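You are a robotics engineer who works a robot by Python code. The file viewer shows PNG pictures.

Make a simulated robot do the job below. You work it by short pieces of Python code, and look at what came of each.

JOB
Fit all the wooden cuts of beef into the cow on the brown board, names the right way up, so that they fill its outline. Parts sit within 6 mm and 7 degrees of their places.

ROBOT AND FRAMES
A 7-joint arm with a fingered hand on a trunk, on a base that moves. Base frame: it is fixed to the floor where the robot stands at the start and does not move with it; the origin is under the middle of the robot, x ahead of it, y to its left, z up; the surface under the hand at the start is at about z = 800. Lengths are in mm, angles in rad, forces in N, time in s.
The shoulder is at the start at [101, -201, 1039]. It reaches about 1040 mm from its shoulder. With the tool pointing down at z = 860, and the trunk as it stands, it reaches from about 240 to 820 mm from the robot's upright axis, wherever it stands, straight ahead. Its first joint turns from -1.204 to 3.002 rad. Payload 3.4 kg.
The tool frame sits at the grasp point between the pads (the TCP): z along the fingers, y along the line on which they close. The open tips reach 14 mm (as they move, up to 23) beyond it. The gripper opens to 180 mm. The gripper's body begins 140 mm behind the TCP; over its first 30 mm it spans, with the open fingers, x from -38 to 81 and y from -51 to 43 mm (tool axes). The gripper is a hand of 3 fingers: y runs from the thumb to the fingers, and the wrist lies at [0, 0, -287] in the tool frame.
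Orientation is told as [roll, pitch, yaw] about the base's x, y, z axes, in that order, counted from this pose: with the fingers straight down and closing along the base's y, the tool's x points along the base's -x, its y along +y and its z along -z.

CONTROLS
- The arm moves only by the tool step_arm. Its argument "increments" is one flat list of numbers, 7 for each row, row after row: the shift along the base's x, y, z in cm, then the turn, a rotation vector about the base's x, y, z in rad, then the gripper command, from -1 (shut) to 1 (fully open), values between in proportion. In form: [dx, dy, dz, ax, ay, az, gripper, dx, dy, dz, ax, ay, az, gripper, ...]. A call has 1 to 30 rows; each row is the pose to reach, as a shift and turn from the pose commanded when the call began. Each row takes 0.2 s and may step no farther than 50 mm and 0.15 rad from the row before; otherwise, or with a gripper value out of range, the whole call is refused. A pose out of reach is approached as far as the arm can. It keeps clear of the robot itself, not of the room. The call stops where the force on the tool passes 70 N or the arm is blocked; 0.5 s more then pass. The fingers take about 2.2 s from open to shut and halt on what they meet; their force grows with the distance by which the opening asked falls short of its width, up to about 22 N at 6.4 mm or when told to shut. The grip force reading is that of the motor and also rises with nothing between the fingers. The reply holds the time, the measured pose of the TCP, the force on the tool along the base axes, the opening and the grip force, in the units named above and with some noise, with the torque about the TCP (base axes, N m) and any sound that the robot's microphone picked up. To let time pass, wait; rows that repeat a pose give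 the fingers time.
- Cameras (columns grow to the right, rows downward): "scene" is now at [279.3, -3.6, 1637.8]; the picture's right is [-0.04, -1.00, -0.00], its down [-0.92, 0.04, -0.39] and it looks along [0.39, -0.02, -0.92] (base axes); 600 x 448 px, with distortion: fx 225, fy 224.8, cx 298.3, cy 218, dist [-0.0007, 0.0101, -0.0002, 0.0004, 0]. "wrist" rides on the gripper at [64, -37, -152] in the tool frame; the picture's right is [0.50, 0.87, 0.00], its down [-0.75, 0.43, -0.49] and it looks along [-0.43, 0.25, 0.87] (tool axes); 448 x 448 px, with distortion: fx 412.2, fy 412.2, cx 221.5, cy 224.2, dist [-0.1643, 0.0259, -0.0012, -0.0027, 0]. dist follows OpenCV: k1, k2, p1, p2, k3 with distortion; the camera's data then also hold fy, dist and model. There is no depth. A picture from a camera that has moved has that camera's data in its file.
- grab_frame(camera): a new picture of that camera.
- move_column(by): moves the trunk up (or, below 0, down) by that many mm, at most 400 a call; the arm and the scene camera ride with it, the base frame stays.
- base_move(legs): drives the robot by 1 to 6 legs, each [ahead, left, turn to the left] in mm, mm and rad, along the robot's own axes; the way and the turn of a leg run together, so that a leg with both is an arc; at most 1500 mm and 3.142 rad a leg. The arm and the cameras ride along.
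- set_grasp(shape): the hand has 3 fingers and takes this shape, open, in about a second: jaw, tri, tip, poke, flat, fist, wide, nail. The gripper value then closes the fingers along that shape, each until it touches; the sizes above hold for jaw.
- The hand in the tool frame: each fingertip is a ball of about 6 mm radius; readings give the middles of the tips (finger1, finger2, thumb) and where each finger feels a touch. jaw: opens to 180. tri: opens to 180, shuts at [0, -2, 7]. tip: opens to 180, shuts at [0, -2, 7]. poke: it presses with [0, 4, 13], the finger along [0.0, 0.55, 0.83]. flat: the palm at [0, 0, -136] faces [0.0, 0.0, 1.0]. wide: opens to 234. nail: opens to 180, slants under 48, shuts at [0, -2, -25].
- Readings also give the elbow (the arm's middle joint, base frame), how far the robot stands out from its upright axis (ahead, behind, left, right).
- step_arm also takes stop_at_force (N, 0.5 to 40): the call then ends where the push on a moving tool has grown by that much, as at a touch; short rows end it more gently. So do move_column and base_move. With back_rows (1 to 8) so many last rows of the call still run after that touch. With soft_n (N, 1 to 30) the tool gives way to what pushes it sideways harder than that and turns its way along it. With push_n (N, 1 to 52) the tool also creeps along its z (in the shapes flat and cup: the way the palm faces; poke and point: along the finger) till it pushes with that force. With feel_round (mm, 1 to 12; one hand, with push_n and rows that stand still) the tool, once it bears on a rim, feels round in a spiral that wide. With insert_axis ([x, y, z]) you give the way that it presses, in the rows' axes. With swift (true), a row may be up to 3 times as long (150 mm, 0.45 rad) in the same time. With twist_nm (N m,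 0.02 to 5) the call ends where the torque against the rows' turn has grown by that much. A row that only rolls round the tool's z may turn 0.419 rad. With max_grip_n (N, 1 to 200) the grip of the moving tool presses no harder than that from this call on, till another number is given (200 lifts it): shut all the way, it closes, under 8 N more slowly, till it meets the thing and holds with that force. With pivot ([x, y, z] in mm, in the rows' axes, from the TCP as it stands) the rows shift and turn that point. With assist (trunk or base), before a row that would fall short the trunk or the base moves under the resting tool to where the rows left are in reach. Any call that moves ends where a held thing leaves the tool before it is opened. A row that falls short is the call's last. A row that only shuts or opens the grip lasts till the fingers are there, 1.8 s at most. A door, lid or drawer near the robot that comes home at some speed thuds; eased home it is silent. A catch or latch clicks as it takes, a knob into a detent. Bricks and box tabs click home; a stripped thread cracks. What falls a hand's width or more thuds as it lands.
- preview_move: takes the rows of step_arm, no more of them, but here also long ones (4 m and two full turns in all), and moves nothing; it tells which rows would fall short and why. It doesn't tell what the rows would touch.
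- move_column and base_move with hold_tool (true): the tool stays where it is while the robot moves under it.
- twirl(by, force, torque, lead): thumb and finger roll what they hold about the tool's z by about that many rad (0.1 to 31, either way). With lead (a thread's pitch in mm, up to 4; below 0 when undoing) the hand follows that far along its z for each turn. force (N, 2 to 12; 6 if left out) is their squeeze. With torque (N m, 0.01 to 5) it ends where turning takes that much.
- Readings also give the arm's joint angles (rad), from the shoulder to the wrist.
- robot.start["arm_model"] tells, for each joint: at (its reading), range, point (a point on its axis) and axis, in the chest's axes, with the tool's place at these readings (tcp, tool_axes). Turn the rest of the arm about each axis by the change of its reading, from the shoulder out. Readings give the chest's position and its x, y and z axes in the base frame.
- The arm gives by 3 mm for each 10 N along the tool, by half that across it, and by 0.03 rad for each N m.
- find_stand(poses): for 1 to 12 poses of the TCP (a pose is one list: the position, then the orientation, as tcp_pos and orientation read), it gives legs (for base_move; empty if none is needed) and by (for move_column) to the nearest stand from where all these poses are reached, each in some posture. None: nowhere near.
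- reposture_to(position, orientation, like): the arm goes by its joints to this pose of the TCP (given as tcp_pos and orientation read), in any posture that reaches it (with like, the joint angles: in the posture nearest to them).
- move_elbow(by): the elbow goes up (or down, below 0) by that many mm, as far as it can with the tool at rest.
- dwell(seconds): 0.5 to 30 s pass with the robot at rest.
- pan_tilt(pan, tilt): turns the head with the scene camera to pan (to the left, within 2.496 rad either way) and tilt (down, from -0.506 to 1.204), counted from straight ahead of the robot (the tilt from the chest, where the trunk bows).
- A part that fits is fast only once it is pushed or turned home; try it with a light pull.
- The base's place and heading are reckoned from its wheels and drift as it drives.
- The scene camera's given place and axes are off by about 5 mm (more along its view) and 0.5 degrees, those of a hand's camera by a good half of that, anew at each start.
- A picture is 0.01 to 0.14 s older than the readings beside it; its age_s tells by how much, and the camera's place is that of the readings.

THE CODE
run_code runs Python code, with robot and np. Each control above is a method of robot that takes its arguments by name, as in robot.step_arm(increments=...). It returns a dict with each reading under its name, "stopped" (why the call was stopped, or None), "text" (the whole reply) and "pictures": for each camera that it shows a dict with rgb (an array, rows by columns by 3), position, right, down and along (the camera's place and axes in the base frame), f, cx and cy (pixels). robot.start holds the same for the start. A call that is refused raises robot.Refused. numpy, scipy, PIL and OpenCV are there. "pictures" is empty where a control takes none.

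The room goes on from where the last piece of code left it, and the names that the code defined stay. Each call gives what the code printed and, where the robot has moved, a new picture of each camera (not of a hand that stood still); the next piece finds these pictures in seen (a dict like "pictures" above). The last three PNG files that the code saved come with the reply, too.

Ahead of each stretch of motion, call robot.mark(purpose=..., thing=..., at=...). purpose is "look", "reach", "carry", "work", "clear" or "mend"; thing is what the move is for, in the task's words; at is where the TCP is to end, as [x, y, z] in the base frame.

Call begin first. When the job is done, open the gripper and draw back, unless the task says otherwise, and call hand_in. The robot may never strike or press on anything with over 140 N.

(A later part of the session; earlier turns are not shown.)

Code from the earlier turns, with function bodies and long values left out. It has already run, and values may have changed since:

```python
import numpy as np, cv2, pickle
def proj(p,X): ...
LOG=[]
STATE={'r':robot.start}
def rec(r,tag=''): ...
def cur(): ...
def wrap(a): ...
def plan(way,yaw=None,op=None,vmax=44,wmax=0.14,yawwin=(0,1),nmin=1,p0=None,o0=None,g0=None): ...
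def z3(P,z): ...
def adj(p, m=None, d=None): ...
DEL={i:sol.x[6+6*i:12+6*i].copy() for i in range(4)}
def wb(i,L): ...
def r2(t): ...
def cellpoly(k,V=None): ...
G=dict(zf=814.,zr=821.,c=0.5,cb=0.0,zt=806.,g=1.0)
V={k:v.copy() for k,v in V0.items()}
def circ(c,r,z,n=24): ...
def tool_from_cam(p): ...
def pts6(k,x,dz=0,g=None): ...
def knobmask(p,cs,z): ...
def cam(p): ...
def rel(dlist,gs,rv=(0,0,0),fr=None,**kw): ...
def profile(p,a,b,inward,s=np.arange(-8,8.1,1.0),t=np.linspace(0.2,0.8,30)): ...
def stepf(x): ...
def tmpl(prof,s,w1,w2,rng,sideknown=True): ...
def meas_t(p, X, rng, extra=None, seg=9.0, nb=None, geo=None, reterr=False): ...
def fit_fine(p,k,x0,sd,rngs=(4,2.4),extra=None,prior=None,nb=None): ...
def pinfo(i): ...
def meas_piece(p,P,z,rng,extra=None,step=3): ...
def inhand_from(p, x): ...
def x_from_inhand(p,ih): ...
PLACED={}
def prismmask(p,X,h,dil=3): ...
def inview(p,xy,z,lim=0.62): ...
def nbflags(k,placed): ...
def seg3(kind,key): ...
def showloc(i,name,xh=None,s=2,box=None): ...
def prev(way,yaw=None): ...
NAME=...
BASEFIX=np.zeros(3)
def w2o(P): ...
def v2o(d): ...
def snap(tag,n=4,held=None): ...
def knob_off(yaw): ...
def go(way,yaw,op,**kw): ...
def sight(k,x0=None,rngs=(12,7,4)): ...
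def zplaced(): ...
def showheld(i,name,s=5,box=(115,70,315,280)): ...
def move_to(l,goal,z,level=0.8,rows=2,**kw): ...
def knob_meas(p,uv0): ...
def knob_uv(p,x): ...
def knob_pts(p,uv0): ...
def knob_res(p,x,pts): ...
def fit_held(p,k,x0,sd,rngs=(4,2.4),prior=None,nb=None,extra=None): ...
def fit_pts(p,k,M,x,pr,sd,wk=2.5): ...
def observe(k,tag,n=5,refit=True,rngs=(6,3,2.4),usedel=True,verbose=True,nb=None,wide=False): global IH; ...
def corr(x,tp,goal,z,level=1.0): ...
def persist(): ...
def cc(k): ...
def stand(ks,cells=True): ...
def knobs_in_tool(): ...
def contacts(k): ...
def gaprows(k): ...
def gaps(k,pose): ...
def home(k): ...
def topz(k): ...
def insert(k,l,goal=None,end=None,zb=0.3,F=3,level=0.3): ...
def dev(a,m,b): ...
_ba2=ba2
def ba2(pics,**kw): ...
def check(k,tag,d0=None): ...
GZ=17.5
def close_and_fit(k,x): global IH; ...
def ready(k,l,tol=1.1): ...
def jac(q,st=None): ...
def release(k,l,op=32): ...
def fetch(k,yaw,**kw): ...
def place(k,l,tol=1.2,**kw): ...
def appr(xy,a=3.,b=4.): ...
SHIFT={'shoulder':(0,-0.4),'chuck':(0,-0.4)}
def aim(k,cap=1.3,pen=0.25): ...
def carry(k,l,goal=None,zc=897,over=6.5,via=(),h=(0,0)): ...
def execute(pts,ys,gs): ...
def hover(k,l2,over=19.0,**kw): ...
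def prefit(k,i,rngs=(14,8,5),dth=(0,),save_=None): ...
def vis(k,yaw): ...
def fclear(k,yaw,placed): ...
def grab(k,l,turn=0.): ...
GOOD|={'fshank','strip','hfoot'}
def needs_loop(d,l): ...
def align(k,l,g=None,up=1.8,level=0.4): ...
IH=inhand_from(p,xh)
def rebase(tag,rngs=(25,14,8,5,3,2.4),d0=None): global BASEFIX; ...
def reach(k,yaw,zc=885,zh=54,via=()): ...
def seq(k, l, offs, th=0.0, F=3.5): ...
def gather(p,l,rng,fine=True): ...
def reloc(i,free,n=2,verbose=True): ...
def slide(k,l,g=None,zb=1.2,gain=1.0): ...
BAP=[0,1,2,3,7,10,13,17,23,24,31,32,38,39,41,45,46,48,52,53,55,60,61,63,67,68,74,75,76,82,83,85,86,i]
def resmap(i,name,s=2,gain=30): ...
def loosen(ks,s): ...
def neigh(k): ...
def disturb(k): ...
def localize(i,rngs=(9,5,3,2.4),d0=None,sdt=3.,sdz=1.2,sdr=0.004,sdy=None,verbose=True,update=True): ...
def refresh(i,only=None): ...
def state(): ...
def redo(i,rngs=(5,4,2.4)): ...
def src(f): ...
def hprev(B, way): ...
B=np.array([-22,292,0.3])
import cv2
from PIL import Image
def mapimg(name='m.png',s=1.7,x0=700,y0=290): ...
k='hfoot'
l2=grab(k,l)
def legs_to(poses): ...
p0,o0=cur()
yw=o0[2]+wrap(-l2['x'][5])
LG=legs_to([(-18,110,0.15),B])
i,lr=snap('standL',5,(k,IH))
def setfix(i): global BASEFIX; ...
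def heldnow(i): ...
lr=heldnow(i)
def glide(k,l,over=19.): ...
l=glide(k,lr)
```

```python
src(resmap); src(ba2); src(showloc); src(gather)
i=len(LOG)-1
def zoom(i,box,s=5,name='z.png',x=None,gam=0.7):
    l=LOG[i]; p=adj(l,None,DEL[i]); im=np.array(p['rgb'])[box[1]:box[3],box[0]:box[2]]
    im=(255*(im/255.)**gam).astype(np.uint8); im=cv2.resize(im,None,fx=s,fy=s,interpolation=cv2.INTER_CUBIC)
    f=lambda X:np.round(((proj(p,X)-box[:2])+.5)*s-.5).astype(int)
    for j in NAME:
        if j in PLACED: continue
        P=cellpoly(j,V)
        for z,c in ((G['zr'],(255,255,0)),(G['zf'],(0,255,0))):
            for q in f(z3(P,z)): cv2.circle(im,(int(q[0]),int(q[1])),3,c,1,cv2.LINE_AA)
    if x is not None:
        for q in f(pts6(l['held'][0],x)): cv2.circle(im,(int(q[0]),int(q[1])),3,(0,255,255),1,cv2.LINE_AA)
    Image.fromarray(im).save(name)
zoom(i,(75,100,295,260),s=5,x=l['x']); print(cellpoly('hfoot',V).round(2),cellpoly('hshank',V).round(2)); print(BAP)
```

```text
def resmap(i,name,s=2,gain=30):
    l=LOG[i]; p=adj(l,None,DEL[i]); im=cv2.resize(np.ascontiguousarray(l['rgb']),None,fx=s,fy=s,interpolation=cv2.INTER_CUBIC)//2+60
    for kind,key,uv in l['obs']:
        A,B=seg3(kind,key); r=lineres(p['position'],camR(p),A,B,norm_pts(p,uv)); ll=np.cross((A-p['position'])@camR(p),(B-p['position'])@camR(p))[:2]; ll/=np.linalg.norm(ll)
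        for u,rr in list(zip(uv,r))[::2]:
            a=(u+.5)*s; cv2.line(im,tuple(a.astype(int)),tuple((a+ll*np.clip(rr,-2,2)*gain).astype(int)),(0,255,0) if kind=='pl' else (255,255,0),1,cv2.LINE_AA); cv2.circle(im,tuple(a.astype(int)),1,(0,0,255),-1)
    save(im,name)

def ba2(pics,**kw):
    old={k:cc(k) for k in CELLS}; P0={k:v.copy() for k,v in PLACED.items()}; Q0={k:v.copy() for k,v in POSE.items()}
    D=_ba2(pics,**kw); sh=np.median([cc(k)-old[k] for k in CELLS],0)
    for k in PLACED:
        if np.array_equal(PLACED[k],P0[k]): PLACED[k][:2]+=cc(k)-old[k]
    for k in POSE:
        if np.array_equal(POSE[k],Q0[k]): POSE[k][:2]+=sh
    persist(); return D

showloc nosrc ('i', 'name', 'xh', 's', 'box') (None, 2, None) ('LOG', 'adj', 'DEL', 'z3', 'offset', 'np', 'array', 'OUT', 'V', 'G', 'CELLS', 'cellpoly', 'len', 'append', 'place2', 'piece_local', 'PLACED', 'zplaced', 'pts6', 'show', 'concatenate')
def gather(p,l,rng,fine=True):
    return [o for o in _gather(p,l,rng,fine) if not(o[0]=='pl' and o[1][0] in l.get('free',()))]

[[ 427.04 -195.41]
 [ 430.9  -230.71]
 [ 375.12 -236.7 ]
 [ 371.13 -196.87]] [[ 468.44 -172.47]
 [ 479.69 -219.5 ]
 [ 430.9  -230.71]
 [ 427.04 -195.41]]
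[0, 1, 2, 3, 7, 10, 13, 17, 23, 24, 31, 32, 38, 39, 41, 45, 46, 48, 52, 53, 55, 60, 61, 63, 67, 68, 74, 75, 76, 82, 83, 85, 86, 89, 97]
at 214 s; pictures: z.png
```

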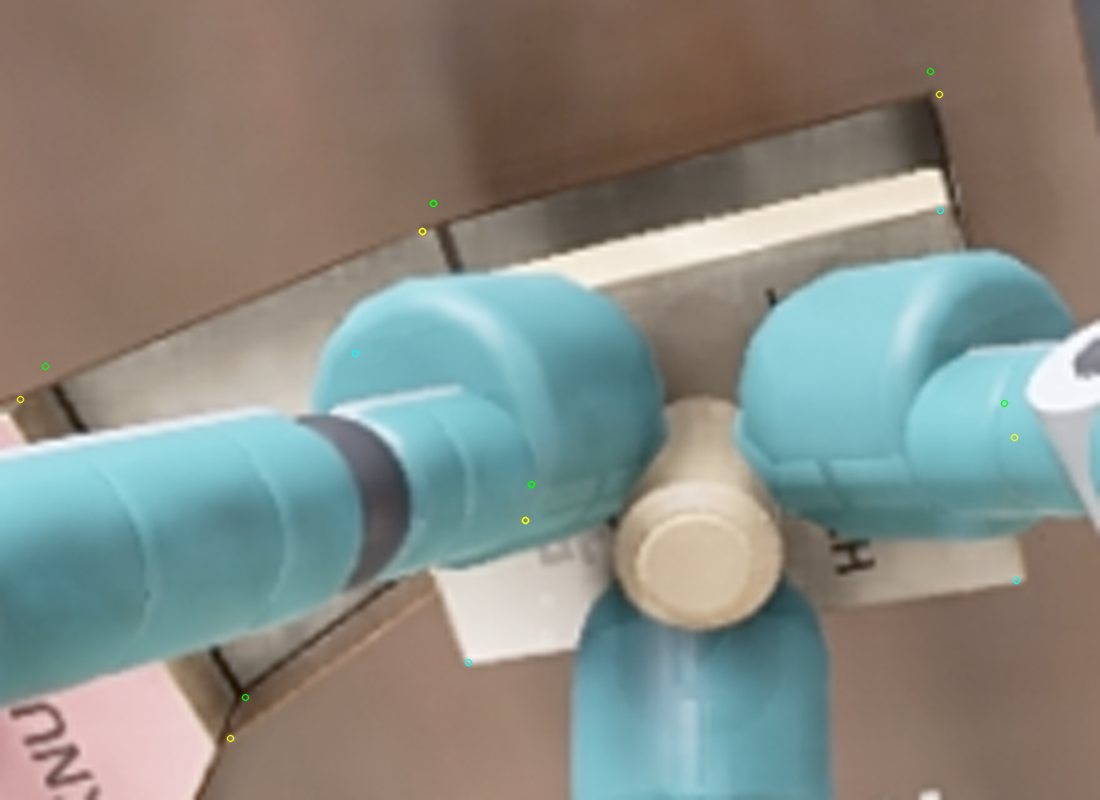

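```python
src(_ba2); print(GOOD); resmap(101,'r.png'); resmap(100,'r2.png'); print([(kd,ky,len(uv)) for kd,ky,uv in LOG[101]['obs']]); print({a:b for a,b in G.items()})
```

```text
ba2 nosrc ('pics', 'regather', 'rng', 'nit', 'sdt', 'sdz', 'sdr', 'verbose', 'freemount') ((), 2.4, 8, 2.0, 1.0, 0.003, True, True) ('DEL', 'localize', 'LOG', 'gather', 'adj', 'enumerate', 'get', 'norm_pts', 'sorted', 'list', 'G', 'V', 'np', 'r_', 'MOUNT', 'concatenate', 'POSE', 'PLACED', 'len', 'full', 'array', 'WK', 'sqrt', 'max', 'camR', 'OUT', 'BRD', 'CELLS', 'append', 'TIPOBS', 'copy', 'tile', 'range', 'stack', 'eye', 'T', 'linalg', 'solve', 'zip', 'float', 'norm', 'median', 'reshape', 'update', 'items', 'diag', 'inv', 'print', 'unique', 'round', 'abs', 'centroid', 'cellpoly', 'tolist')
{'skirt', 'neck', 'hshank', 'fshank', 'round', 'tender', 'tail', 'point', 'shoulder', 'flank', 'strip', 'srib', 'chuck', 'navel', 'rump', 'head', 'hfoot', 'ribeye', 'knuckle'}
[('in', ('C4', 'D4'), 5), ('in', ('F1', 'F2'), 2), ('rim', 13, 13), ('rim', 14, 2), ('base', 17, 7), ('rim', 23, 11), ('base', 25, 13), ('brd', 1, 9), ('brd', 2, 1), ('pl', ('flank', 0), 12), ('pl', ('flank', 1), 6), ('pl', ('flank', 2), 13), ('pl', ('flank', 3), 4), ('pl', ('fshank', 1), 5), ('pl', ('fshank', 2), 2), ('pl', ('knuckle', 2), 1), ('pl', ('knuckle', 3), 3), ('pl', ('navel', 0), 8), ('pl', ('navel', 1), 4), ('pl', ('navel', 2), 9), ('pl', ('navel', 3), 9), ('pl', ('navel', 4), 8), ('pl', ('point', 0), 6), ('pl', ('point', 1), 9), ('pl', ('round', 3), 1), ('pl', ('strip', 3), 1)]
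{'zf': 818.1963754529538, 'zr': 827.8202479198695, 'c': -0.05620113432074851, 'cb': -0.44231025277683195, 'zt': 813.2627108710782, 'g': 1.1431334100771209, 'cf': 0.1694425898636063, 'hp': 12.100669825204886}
at 214 s; pictures: r.png, r2.png
```

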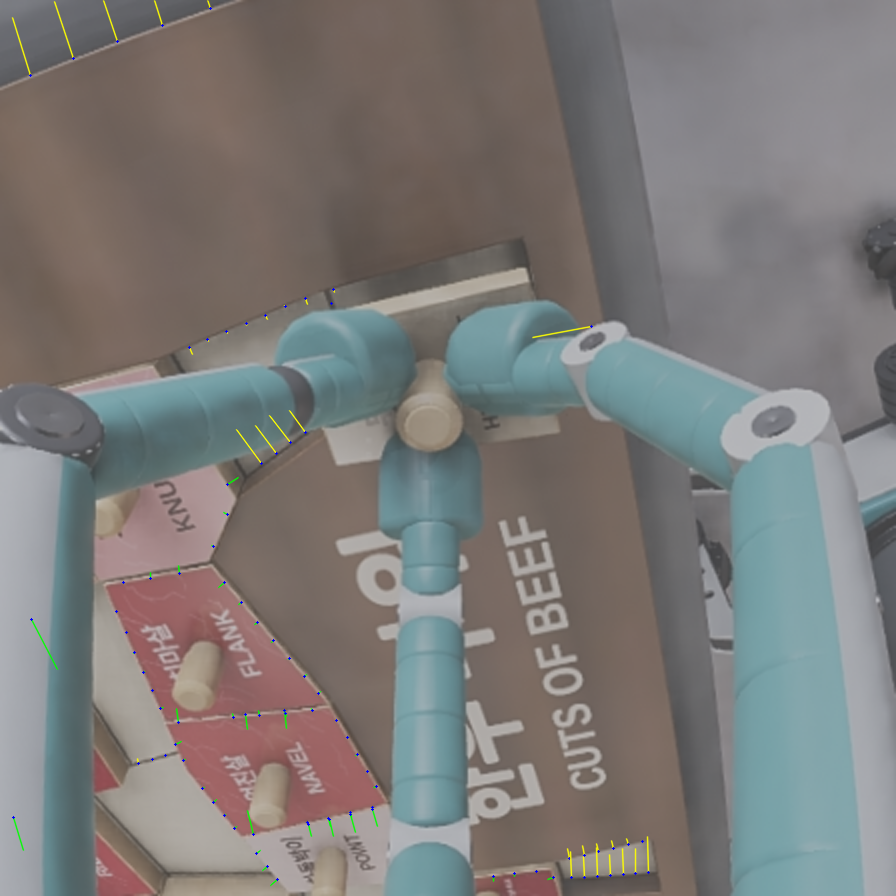

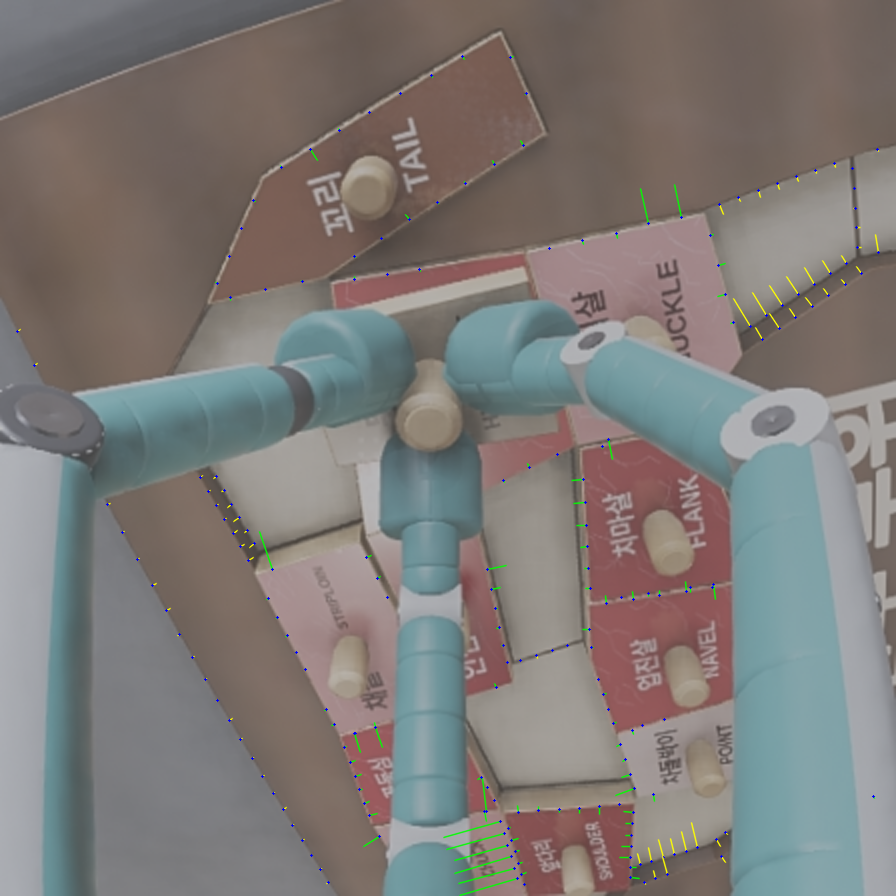

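```python
SHIFT['hfoot']=(1.5,0.1); g=aim(k); print((g[:2]-cc(k)).round(2),g[2],gaps(k,g))
l=align(k,l); zoom(len(LOG)-1,(75,100,295,260),s=5,x=l['x'])
```

```text
[1.5 0.1] 0.0 {'wall': 0.49}
 align 2 [ -1.29   1.43 -22.26] [-0.     -0.      0.0168] None F [-0.1, 0.2, -0.5] t 215.3
 inhand change [-0.   -0.01 -0.01] [ 0.  0. -0.] 0.06 0.1 [(0, 1, 0.02), (1, 5, -0.0), (3, 5, -0.01)] sd [0.0822 0.1602 0.2935 0.0036]
 loc 102 d [-0.3  0.5  0.5] [-3. -3. -0.] sd [0.25 0.2  0.46] {'in': (5, 0.03), 'rim': (11, 0.26), 'base': (9, 1.25), 'brd': (6, 2.81), 'pl': (84, 0.11)} {}
 >> piece-cell [ 3.94 -0.27] bottom over floor 11.09 tilt [ 0.002 -0.008] th 0.002 tool [-0.004 -0.003  0.911] in tool [-1.5  0.2 16.7]
 gaps {'wall': -0.19} off aim [ 2.44 -0.37]
at 215 s; pictures: scene, wrist, z.png
```

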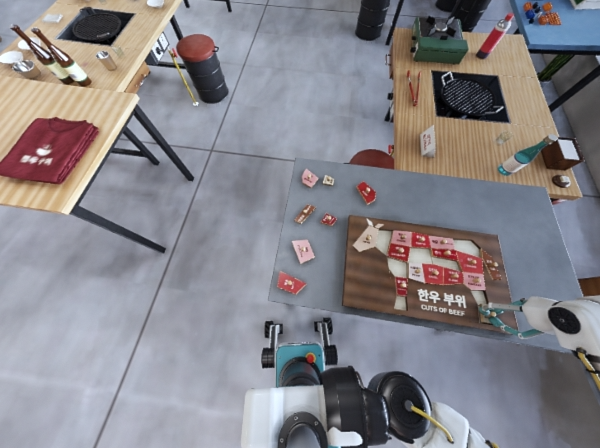

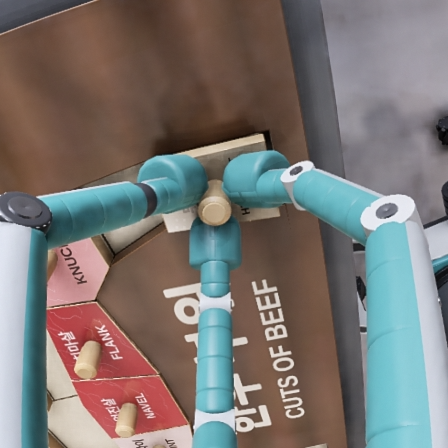

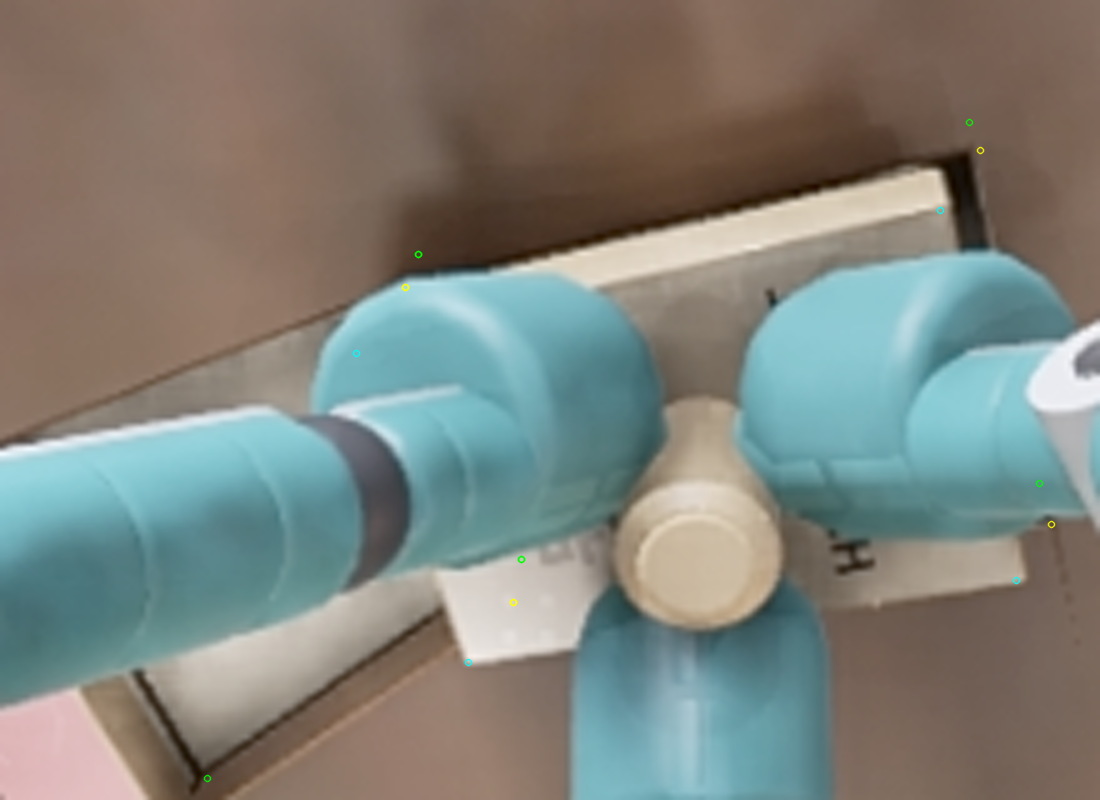

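```python
l=insert(k,l,goal=np.r_[cc(k)+[2.2,0.15],0],end=np.r_[cc(k)+[1.0,0.1],0],zb=-0.2,level=0); zoom(len(LOG)-1,(75,100,295,260),s=5,x=l['x'])
```

```text
insert [ -1.84   0.4  -11.29] [-0.     0.    -0.002]  F [1.4, 0.6, 0.0] T [0.0, -0.04, -0.05] op 10.1 8.6 t 216.9
 inhand change [ 0.4  -0.98  1.46] [-0.004 -0.011  0.011] 0.17 0.13 [(0, 1, -0.06), (1, 7, -0.19), (3, 5, -0.03)] sd [0.0852 0.1666 0.3029 0.0034]
 loc 103 d [-0.  -0.9  0.2] [-3. -1.  0.] sd [0.18 0.17 0.35] {'in': (5, 0.06), 'rim': (7, 0.19), 'base': (12, 1.1), 'brd': (5, 2.68), 'pl': (67, 0.12)} {}
 >> piece-cell [-0.12 -0.34] bottom over floor 1.31 tilt [-0.001 -0.019] th 0.0126 tool [-0.004 -0.004  0.91 ] in tool [-1.  -0.8 15.2]
 gaps {'wall': -0.1} off home [-1.12 -0.44]
at 217 s; pictures: scene, wrist, w1.png, z.png
```

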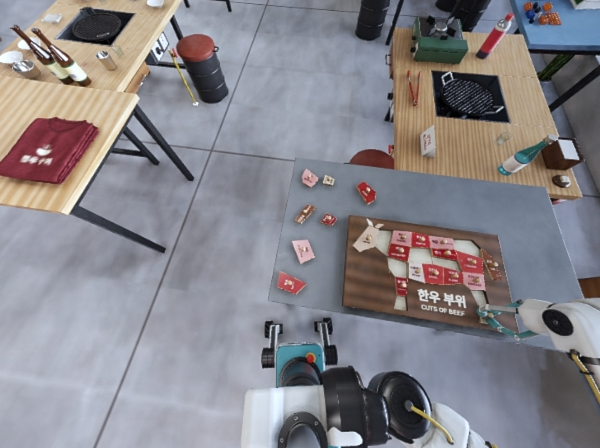

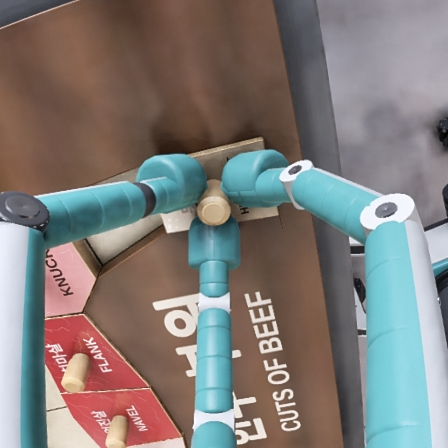

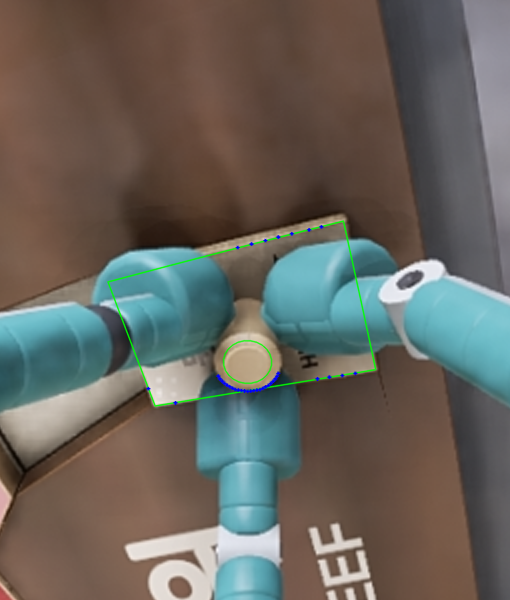

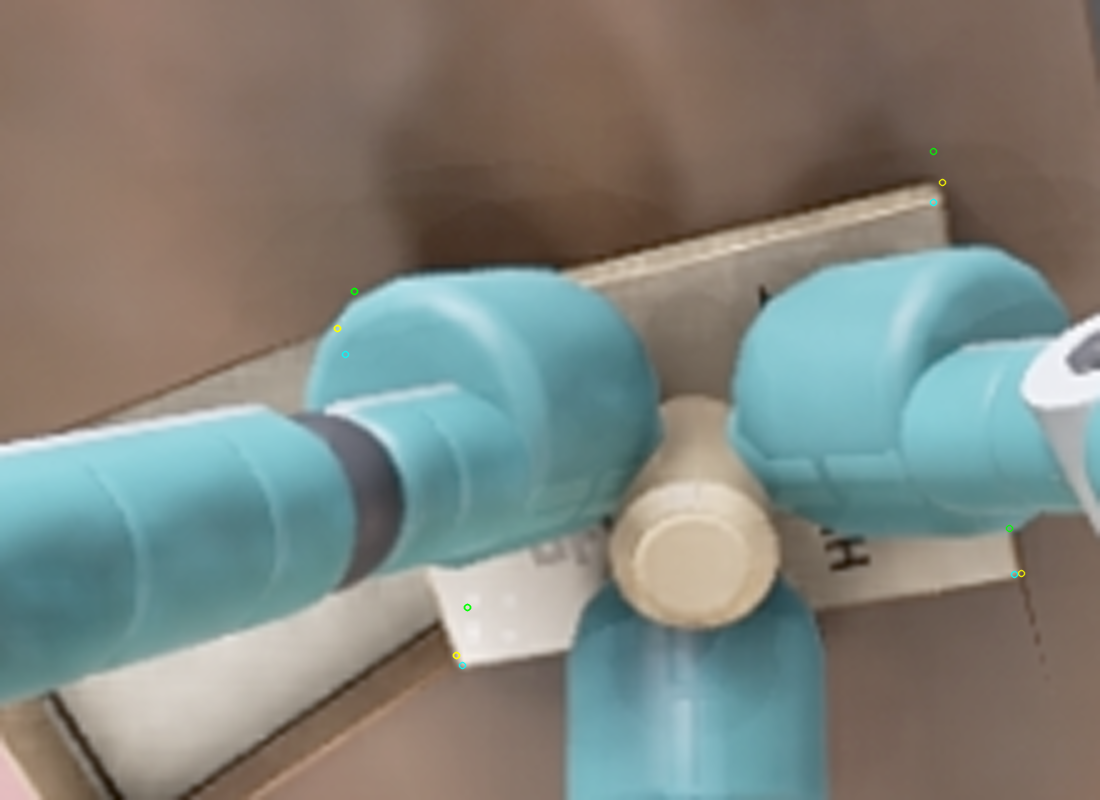

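```python
SHIFT.pop('hfoot'); l=release(k,l); print(state())
```

```text
release None [394.3, -219.5, 868.2] F [-0.1, 1.0, 0.3] op 35.1 None t 219.2
 loc 104 d [ 0.3  0.1 -1.6] [ 1. -0. -1.] sd [0.2  0.13 0.29] {'in': (5, 0.05), 'base': (12, 0.41), 'rim': (9, 0.44), 'brd': (14, 1.42), 'pl': (110, 0.2)} {}
 == placed hfoot [ 0.13 -0.22] 0.0204 0.65 [(0, 1, 0.05), (1, 8, -0.65), (3, 7, -0.88)] free fit z 2.89 tilt [ 0.027 -0.009] {'wall': -0.2}
{'head': [0.1, -1.2, -0.2], 'knuckle': [0.2, -0.1, 1.1], 'tail': [0.1, -0.2, -0.0], 'round': [-1.1, 0.0, 0.2], 'flank': [-0.8, 0.5, -0.4], 'navel': [0.1, -0.0, -1.0], 'shoulder': [0.7, 1.0, 0.6], 'chuck': [-0.9, -0.0, 0.9], 'fshank': [0.3, 0.2, 0.8], 'tender': [-0.5, -0.5, -0.9], 'strip': [0.2, 1.3, 0.2], 'point': [0.7, -1.3, -0.8], 'ribeye': [0.3, -0.3, -0.0], 'hfoot': [0.1, -0.2, 2.0]}
None
at 219 s; pictures: scene, wrist, b.png
```

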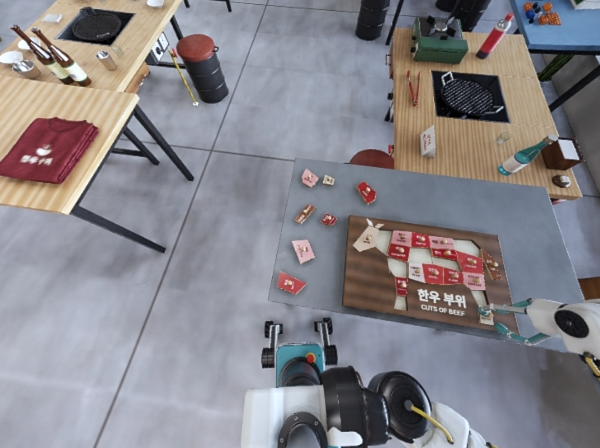

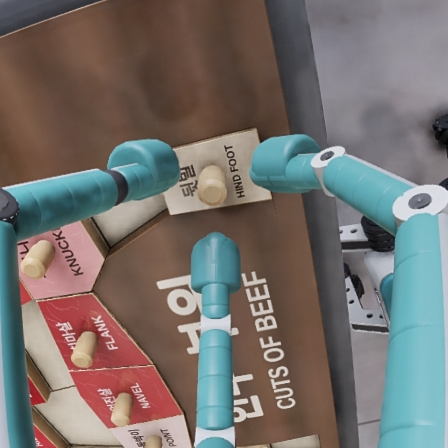

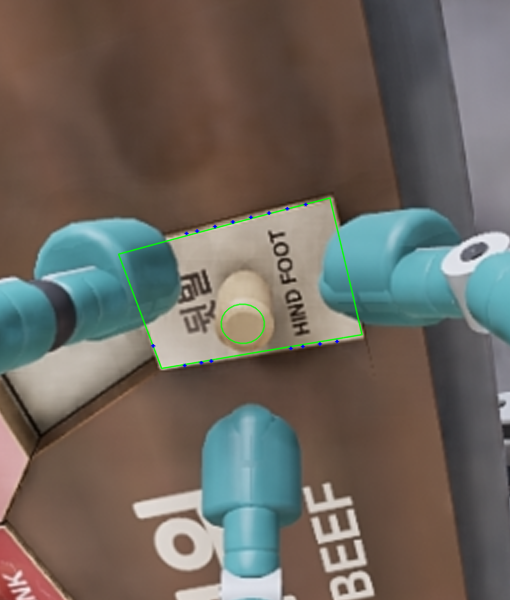

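```python
def zoom2(i,k,box,s=6,name='z.png',gam=0.8,dz=0):
    l=LOG[i]; p=adj(l,None,DEL[i]); im=np.array(p['rgb'])[box[1]:box[3],box[0]:box[2]]
    im=(255*(im/255.)**gam).astype(np.uint8); im=cv2.resize(im,None,fx=s,fy=s,interpolation=cv2.INTER_CUBIC)
    f=lambda X:np.round(((proj(p,X)-box[:2])+.5)*s-.5).astype(int)
    for q in f(z3(cellpoly(k,V),G['zr'])): cv2.circle(im,(int(q[0]),int(q[1])),3,(255,255,0),1,cv2.LINE_AA)
    x=np.r_[PLACED[k][:2],zplaced()+dz,0,0,PLACED[k][2]]
    for q in f(pts6(k,x)): cv2.circle(im,(int(q[0]),int(q[1])),3,(0,255,255),1,cv2.LINE_AA)
    for q in f(circ(x,5,x[2]+20))[::3]: cv2.circle(im,(int(q[0]),int(q[1])),1,(0,0,255),1,cv2.LINE_AA)
    Image.fromarray(im).save(name)
zoom2(104,'hfoot',(130,110,300,240))
```

```text
at 219 s; pictures: z.png
```

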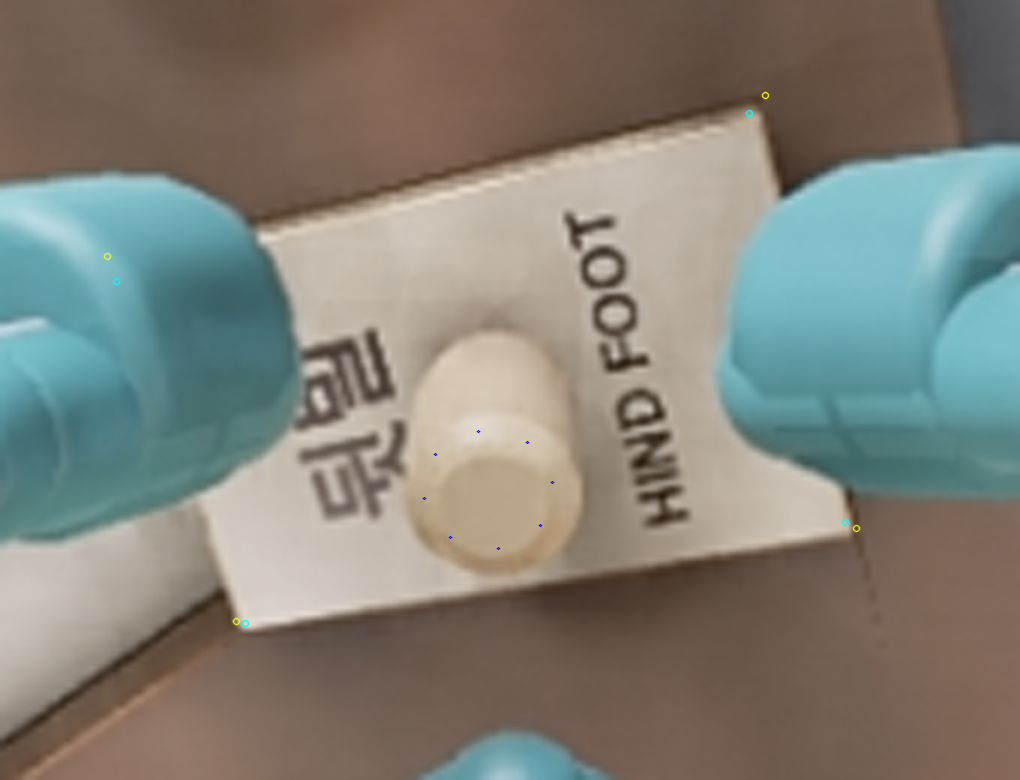

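```python
PLACED['hfoot']=np.r_[cc('hfoot')+[0.1,0.1],0.005]; BAP.remove(104)
k='hshank'; reach(k,0.93); l=sight(k)
```

```text
go 16 rows None [607.7, 339.9, 864.2] [0.0, 0.009, 0.931] q [1.965, 0.714, -1.405, 1.916, 1.74, -1.778, -0.976] F [0.9, 0.0, 0.3] op 41.0 t 223.0
 sight 105 hshank [607.742 343.047 815.345   0.001  -0.001   1.053] vs [606.57 343.06   1.05] 0.11 [(0, 4, -0.2), (1, 5, -0.05), (2, 5, -0.06)]
at 223 s; pictures: scene, wrist, a.png
```

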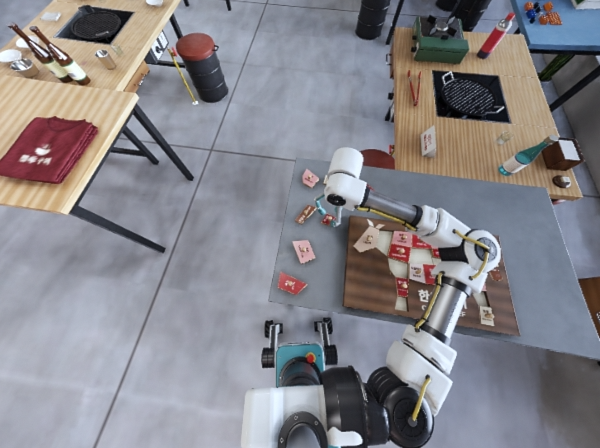

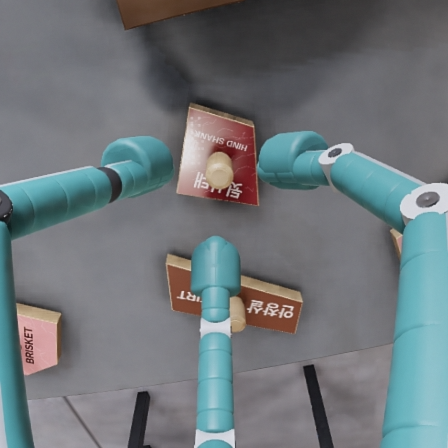

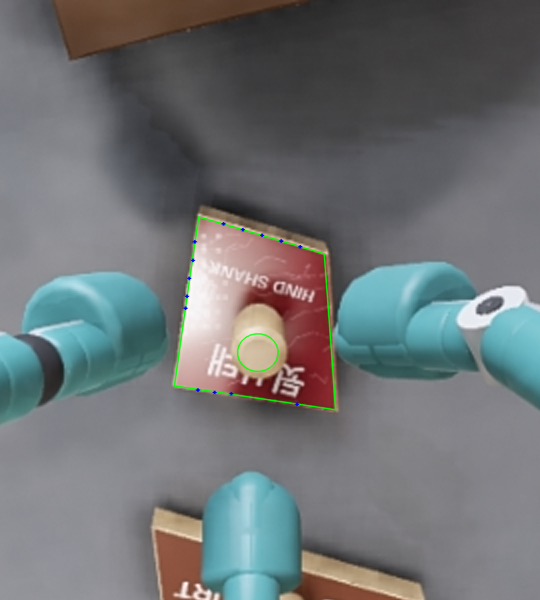

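```python
l2=grab(k,l); l=hover(k,l2); print(state())
```

```text
grab None [603.3, 338.8, 831.9] op 10.1 grip 7.8 F [0.6, -0.5, 0.3] [[7.4, 4.2, 7.5], [-10.1, 6.0, 7.6], [-0.4, -11.6, 6.6]] t 225.8
 gripped 106 knob in tool [-1.74 -0.42 18.04] moved [-0.947 -0.563 -1.622 -0.008 -0.018  0.019] 0.1 0.12 [(0, 1, 0.05), (1, 2, -0.09), (2, 3, 0.05), (3, 3, 0.13)]
 aim [0. 0.] 0.0 {'hfoot': 0.9, 'knuckle': 1.06, 'wall': 0.55}
 go 17 rows None [451.0, -208.1, 878.8] [-0.001, -0.001, -0.145] q [1.602, 2.056, -1.045, 2.114, 1.824, -1.772, -1.016] F [0.5, -0.2, 0.1] op 9.8 t 229.8
 inhand change [ 0.06 -0.21 -0.11] [ 0.002  0.005 -0.008] 0.09 0.13 [(0, 3, 0.03), (1, 2, -0.06), (2, 7, 0.05), (3, 3, -0.03)] sd [0.1105 0.0597 0.2359 0.002 ]
 loc 107 d [-2.  -0.7 -0.7] [-2. -2. -1.] sd [0.14 0.12 0.2 ] {'base': (20, 0.13), 'rimfar': (21, 0.08), 'brd': (49, 0.21), 'pl': (219, 0.15)} {'hfoot': [-0.3, -0.1]}
 >> piece-cell [ 2.81 -2.6 ] bottom over floor 31.25 tilt [-0.022 -0.008] th -0.0153 tool [-0.001 -0.002 -0.143] in tool [-1.8 -0.6 18.2]
 hover err [-0.38 -2.9 ] offset [3.2 0.3]
{'head': [0.1, -1.2, -0.2], 'knuckle': [0.2, 0.0, 1.1], 'tail': [0.1, -0.2, -0.2], 'round': [-1.0, 0.1, 0.5], 'flank': [-0.8, 0.3, -0.4], 'navel': [0.2, -0.0, -0.9], 'shoulder': [0.7, 1.0, 0.6], 'chuck': [-0.9, -0.0, 0.9], 'fshank': [0.3, 0.2, 0.8], 'tender': [-0.5, -0.5, -1.1], 'strip': [0.1, 1.5, 0.2], 'point': [0.7, -1.3, -0.8], 'ribeye': [0.3, -0.5, -0.1], 'hfoot': [-0.2, -0.0, 0.5]}
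None
at 230 s; pictures: scene, wrist, w.png
```

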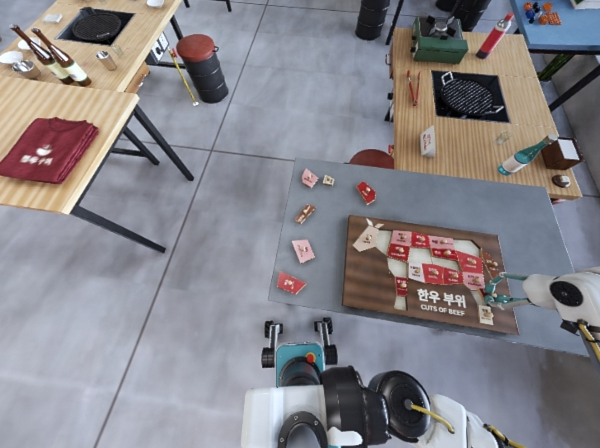

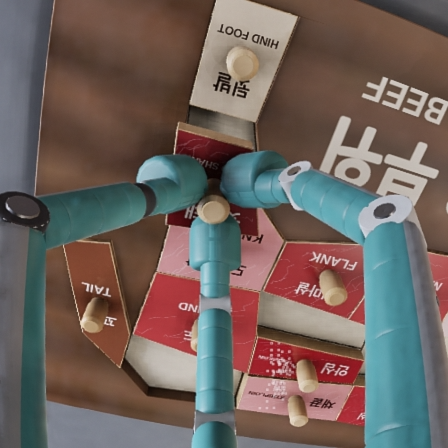

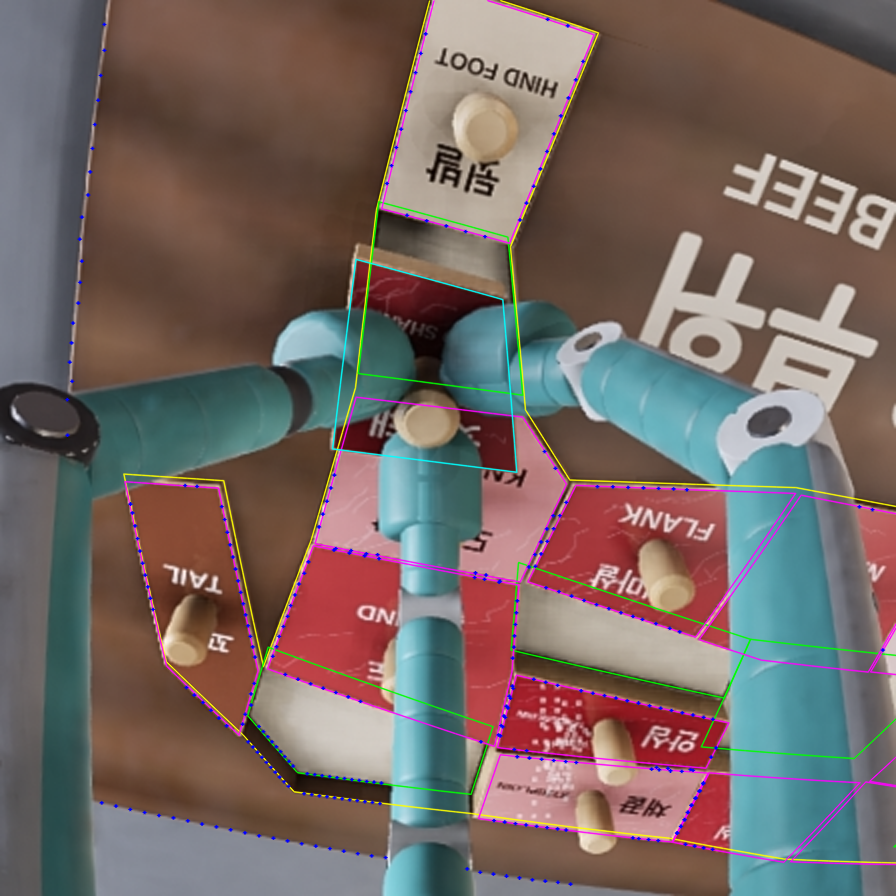

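```python
l=align(k,l); showheld(len(LOG)-1,'w1.png',s=2,box=(90,30,345,330))
```

```text
align 2 [ -2.92   2.84 -17.35] [0.     0.     0.0153] None F [0.0, -0.3, 0.3] t 231.0
 inhand change [0.01 0.   0.01] [ 0.001 -0.001  0.   ] 0.08 0.12 [(0, 3, 0.04), (1, 2, -0.08), (2, 7, 0.05), (3, 3, 0.0)] sd [0.1042 0.0583 0.2226 0.002 ]
 loc 108 d [-1.3 -0.1 -1. ] [-1.  0. -2.] sd [0.11 0.08 0.18] {'in': (1, 0.33), 'base': (23, 0.19), 'rimfar': (24, 0.11), 'brd': (30, 0.29), 'pl': (221, 0.13)} {}
 >> piece-cell [-0.32 -1.08] bottom over floor 14.62 tilt [-0.02  -0.008] th 0.0023 tool [-0.001 -0.001 -0.126] in tool [-1.8 -0.6 18.2]
 gaps {'hfoot': 0.87, 'knuckle': 1.89, 'wall': -0.48} off aim [-0.32 -1.08]
at 231 s; pictures: scene, wrist, w1.png
```

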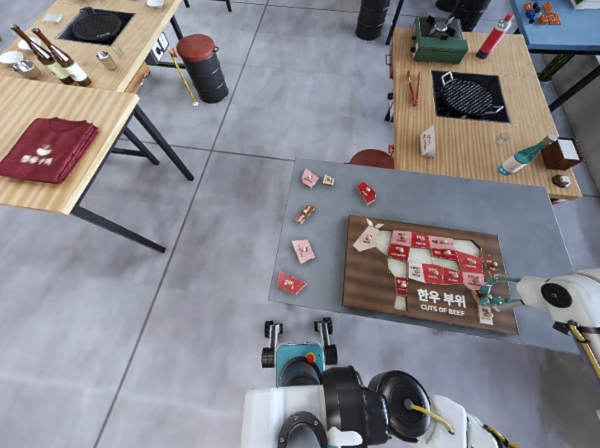

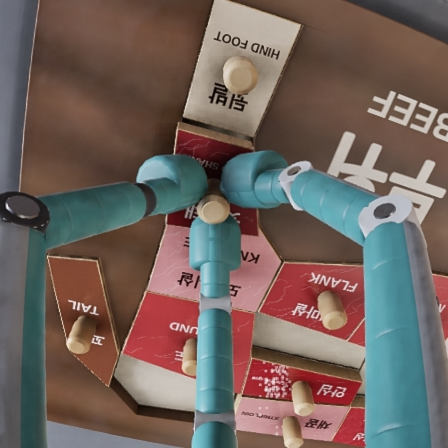

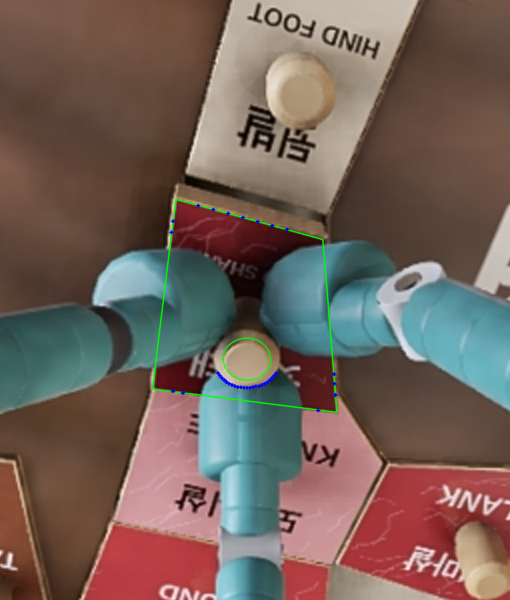

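```python
g=np.r_[cc(k)+[0.25,0.2],0]; l=insert(k,l,goal=g,end=g,zb=-0.2,level=0); disturb(k)
```

```text
insert [  0.48   1.52 -14.82] [ 0.      0.     -0.0023]  F [0.7, -0.8, 0.6] T [0.0, -0.05, -0.02] op 9.6 8.2 t 232.3
 inhand change [ 0.32 -0.27  0.66] [ 0.009 -0.035 -0.004] 0.05 0.16 [(0, 2, -0.22), (1, 2, 0.03), (2, 8, -0.03), (3, 3, -0.01)] sd [0.1041 0.0573 0.2479 0.0022]
 loc 109 d [-1.   0.2 -0.6] [-1. -2. -1.] sd [0.1  0.08 0.16] {'base': (24, 0.15), 'rimfar': (24, 0.14), 'brd': (14, 0.63), 'pl': (179, 0.14)} {}
 >> piece-cell [0.85 1.08] bottom over floor 0.79 tilt [-0.012 -0.043] th -0.0016 tool [-0.002 -0.001 -0.126] in tool [-2.2 -0.8 17.5]
 gaps {'hfoot': 2.2, 'knuckle': 0.15, 'wall': -0.01} off home [0.6  0.88]
at 232 s; pictures: scene, wrist, w1.png
```

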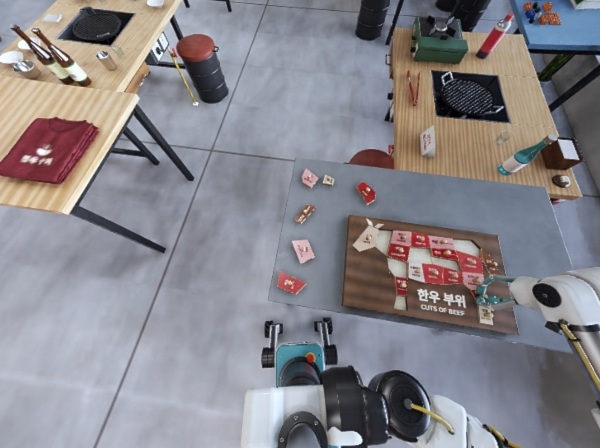

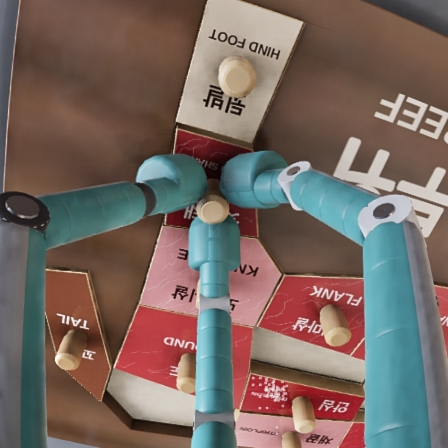

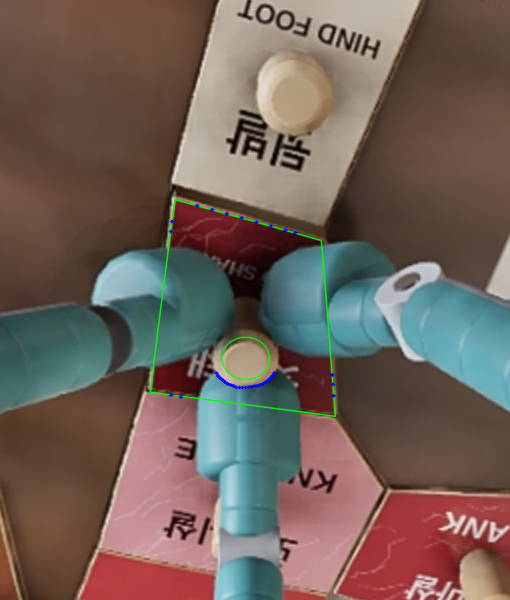

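```python
l=release(k,l); print(state())
x=PLACED[k]; assert np.linalg.norm(x[:2]-cc(k))<2.5
k='rump'; reach(k,-0.55); l=sight(k)
```

```text
release None [448.4, -204.3, 870.3] F [1.1, 0.4, -0.3] op 35.2 None t 234.4
 loc 110 d [-1.2 -0.4 -0.6] [-0. -1. -3.] sd [0.16 0.15 0.2 ] {'in': (5, 0.18), 'base': (24, 0.15), 'rimfar': (24, 0.05), 'brd': (40, 0.21), 'pl': (240, 0.13)} {'knuckle': [0.4, 0.3]}
 == placed hshank [1.22 1.34] 0.001 0.05 [(0, 7, -0.02), (1, 2, -0.03), (2, 5, -0.04), (3, 3, -0.04)] free fit z 1.05 tilt [-0.008  0.007] {'hfoot': 2.56, 'knuckle': 0.23, 'wall': -0.06}
{'head': [0.1, -1.2, -0.2], 'knuckle': [0.7, 0.4, 1.1], 'tail': [0.1, -0.1, -0.3], 'round': [-1.1, 0.3, 1.2], 'flank': [-0.8, 0.4, -0.8], 'navel': [0.1, -0.1, -1.0], 'shoulder': [0.7, 1.0, 0.6], 'chuck': [-0.9, -0.0, 0.9], 'fshank': [0.3, 0.2, 0.8], 'tender': [-0.6, -0.5, -1.2], 'strip': [0.2, 1.7, 0.2], 'point': [0.7, -1.3, -0.8], 'ribeye': [0.3, -0.5, -0.0], 'hfoot': [-0.2, 0.0, 0.9], 'hshank': [1.2, 1.3, 0.1]}
None
 go 14 rows None [763.4, 210.6, 868.7] [-0.005, 0.0, -0.551] q [1.96, 0.764, -1.415, 1.433, 1.613, -1.813, -0.044] F [-1.1, 0.7, 0.0] op 41.0 t 237.7
 sight 111 rump [771.547 215.942 813.391  -0.     -0.     -0.795] vs [768.5  216.32  -0.79] 0.04 [(0, 12, 0.0), (2, 6, -0.05), (3, 10, 0.01), (4, 7, -0.02)]
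at 238 s; pictures: scene, wrist, b.png, a.png
```

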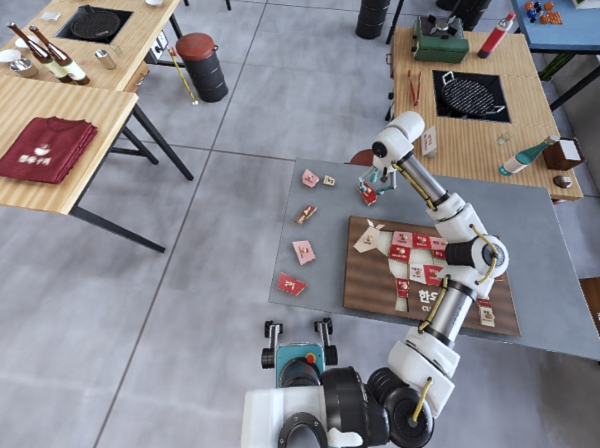

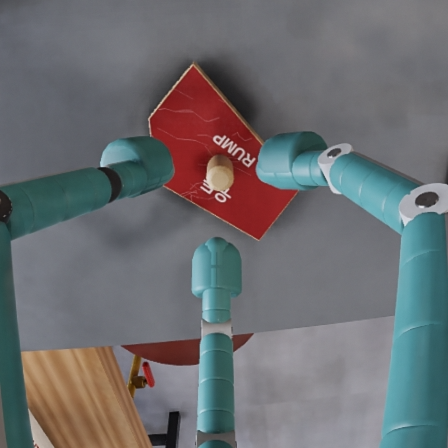

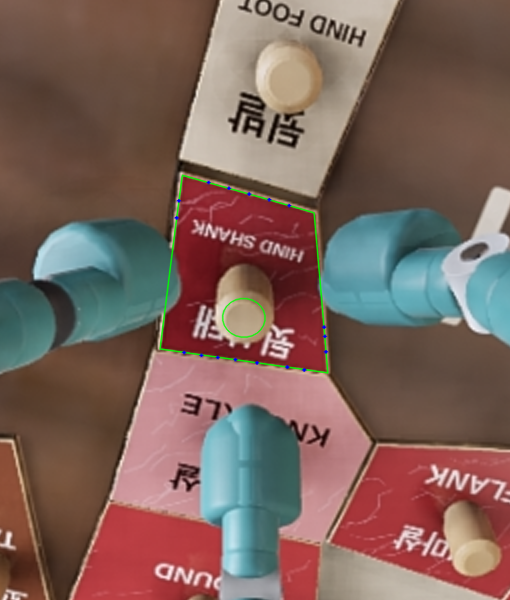

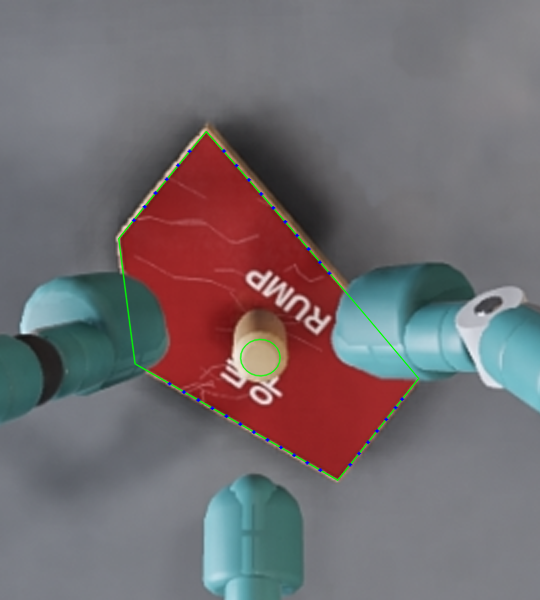

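```python
STATE['bias']=(-0.5,-1.5)
l2=grab(k,l); l=hover(k,l2); print(state())
```

```text
grab None [767.9, 213.8, 828.2] op 12.4 grip 5.4 F [-0.3, -0.6, -0.9] [[9.9, 5.7, 7.0], [-10.8, 5.6, 5.9], [-0.2, -11.1, 6.9]] t 240.5
 gripped 112 knob in tool [-0.43  0.06 16.15] moved [-1.483  2.583 -0.126 -0.006 -0.006 -0.056] 0.05 0.11 [(0, 4, -0.01), (1, 3, -0.12), (2, 8, 0.1), (3, 12, -0.05), (4, 9, -0.02)]
 aim [-0.65  0.19] 0.0 {'round': 1.15, 'strip': 2.39, 'tail': 1.52, 'wall': 1.15}
 go 14 rows None [622.3, -172.0, 877.5] [-0.003, -0.002, 0.297] q [1.897, 1.559, -1.279, 1.721, 1.613, -1.906, -1.401] F [-0.5, -0.6, 0.5] op 11.8 t 243.8
 inhand change [ 0.08 -0.   -0.19] [ 0.006 -0.006  0.01 ] 0.04 0.09 [(0, 4, 0.04), (1, 3, -0.04), (2, 8, -0.01), (3, 11, 0.0)] sd [0.0979 0.0492 0.2129 0.003 ]
 loc 113 d [-0.2  0.1  0.8] [-1.  1. -2.] sd [0.11 0.12 0.21] {'in': (3, 0.05), 'brd': (43, 0.09), 'pl': (84, 0.1)} {}
 >> piece-cell [ 2.86 -0.43] bottom over floor 32.39 tilt [ 0.004 -0.013] th 0.0064 tool [-0.004  0.001  0.299] in tool [-0.5  0.  16.3]
 hover err [ 0.51 -1.73] offset [3.  1.1]
{'head': [0.1, -1.2, -0.2], 'knuckle': [0.7, 0.4, 0.9], 'tail': [0.0, -0.1, -0.2], 'round': [-0.9, 0.2, 0.6], 'flank': [-0.6, 0.4, -0.5], 'navel': [0.1, -0.1, -1.0], 'shoulder': [0.7, 1.0, 0.6], 'chuck': [-0.9, -0.0, 0.9], 'fshank': [0.3, 0.2, 0.8], 'tender': [-0.7, -0.4, -1.1], 'strip': [0.1, 1.7, 0.2], 'point': [0.7, -1.3, -0.8], 'ribeye': [0.3, -0.5, -0.0], 'hfoot': [-0.2, 0.0, 0.9], 'hshank': [1.2, 1.3, 0.1]}
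None
at 244 s; pictures: scene, wrist, w.png
```

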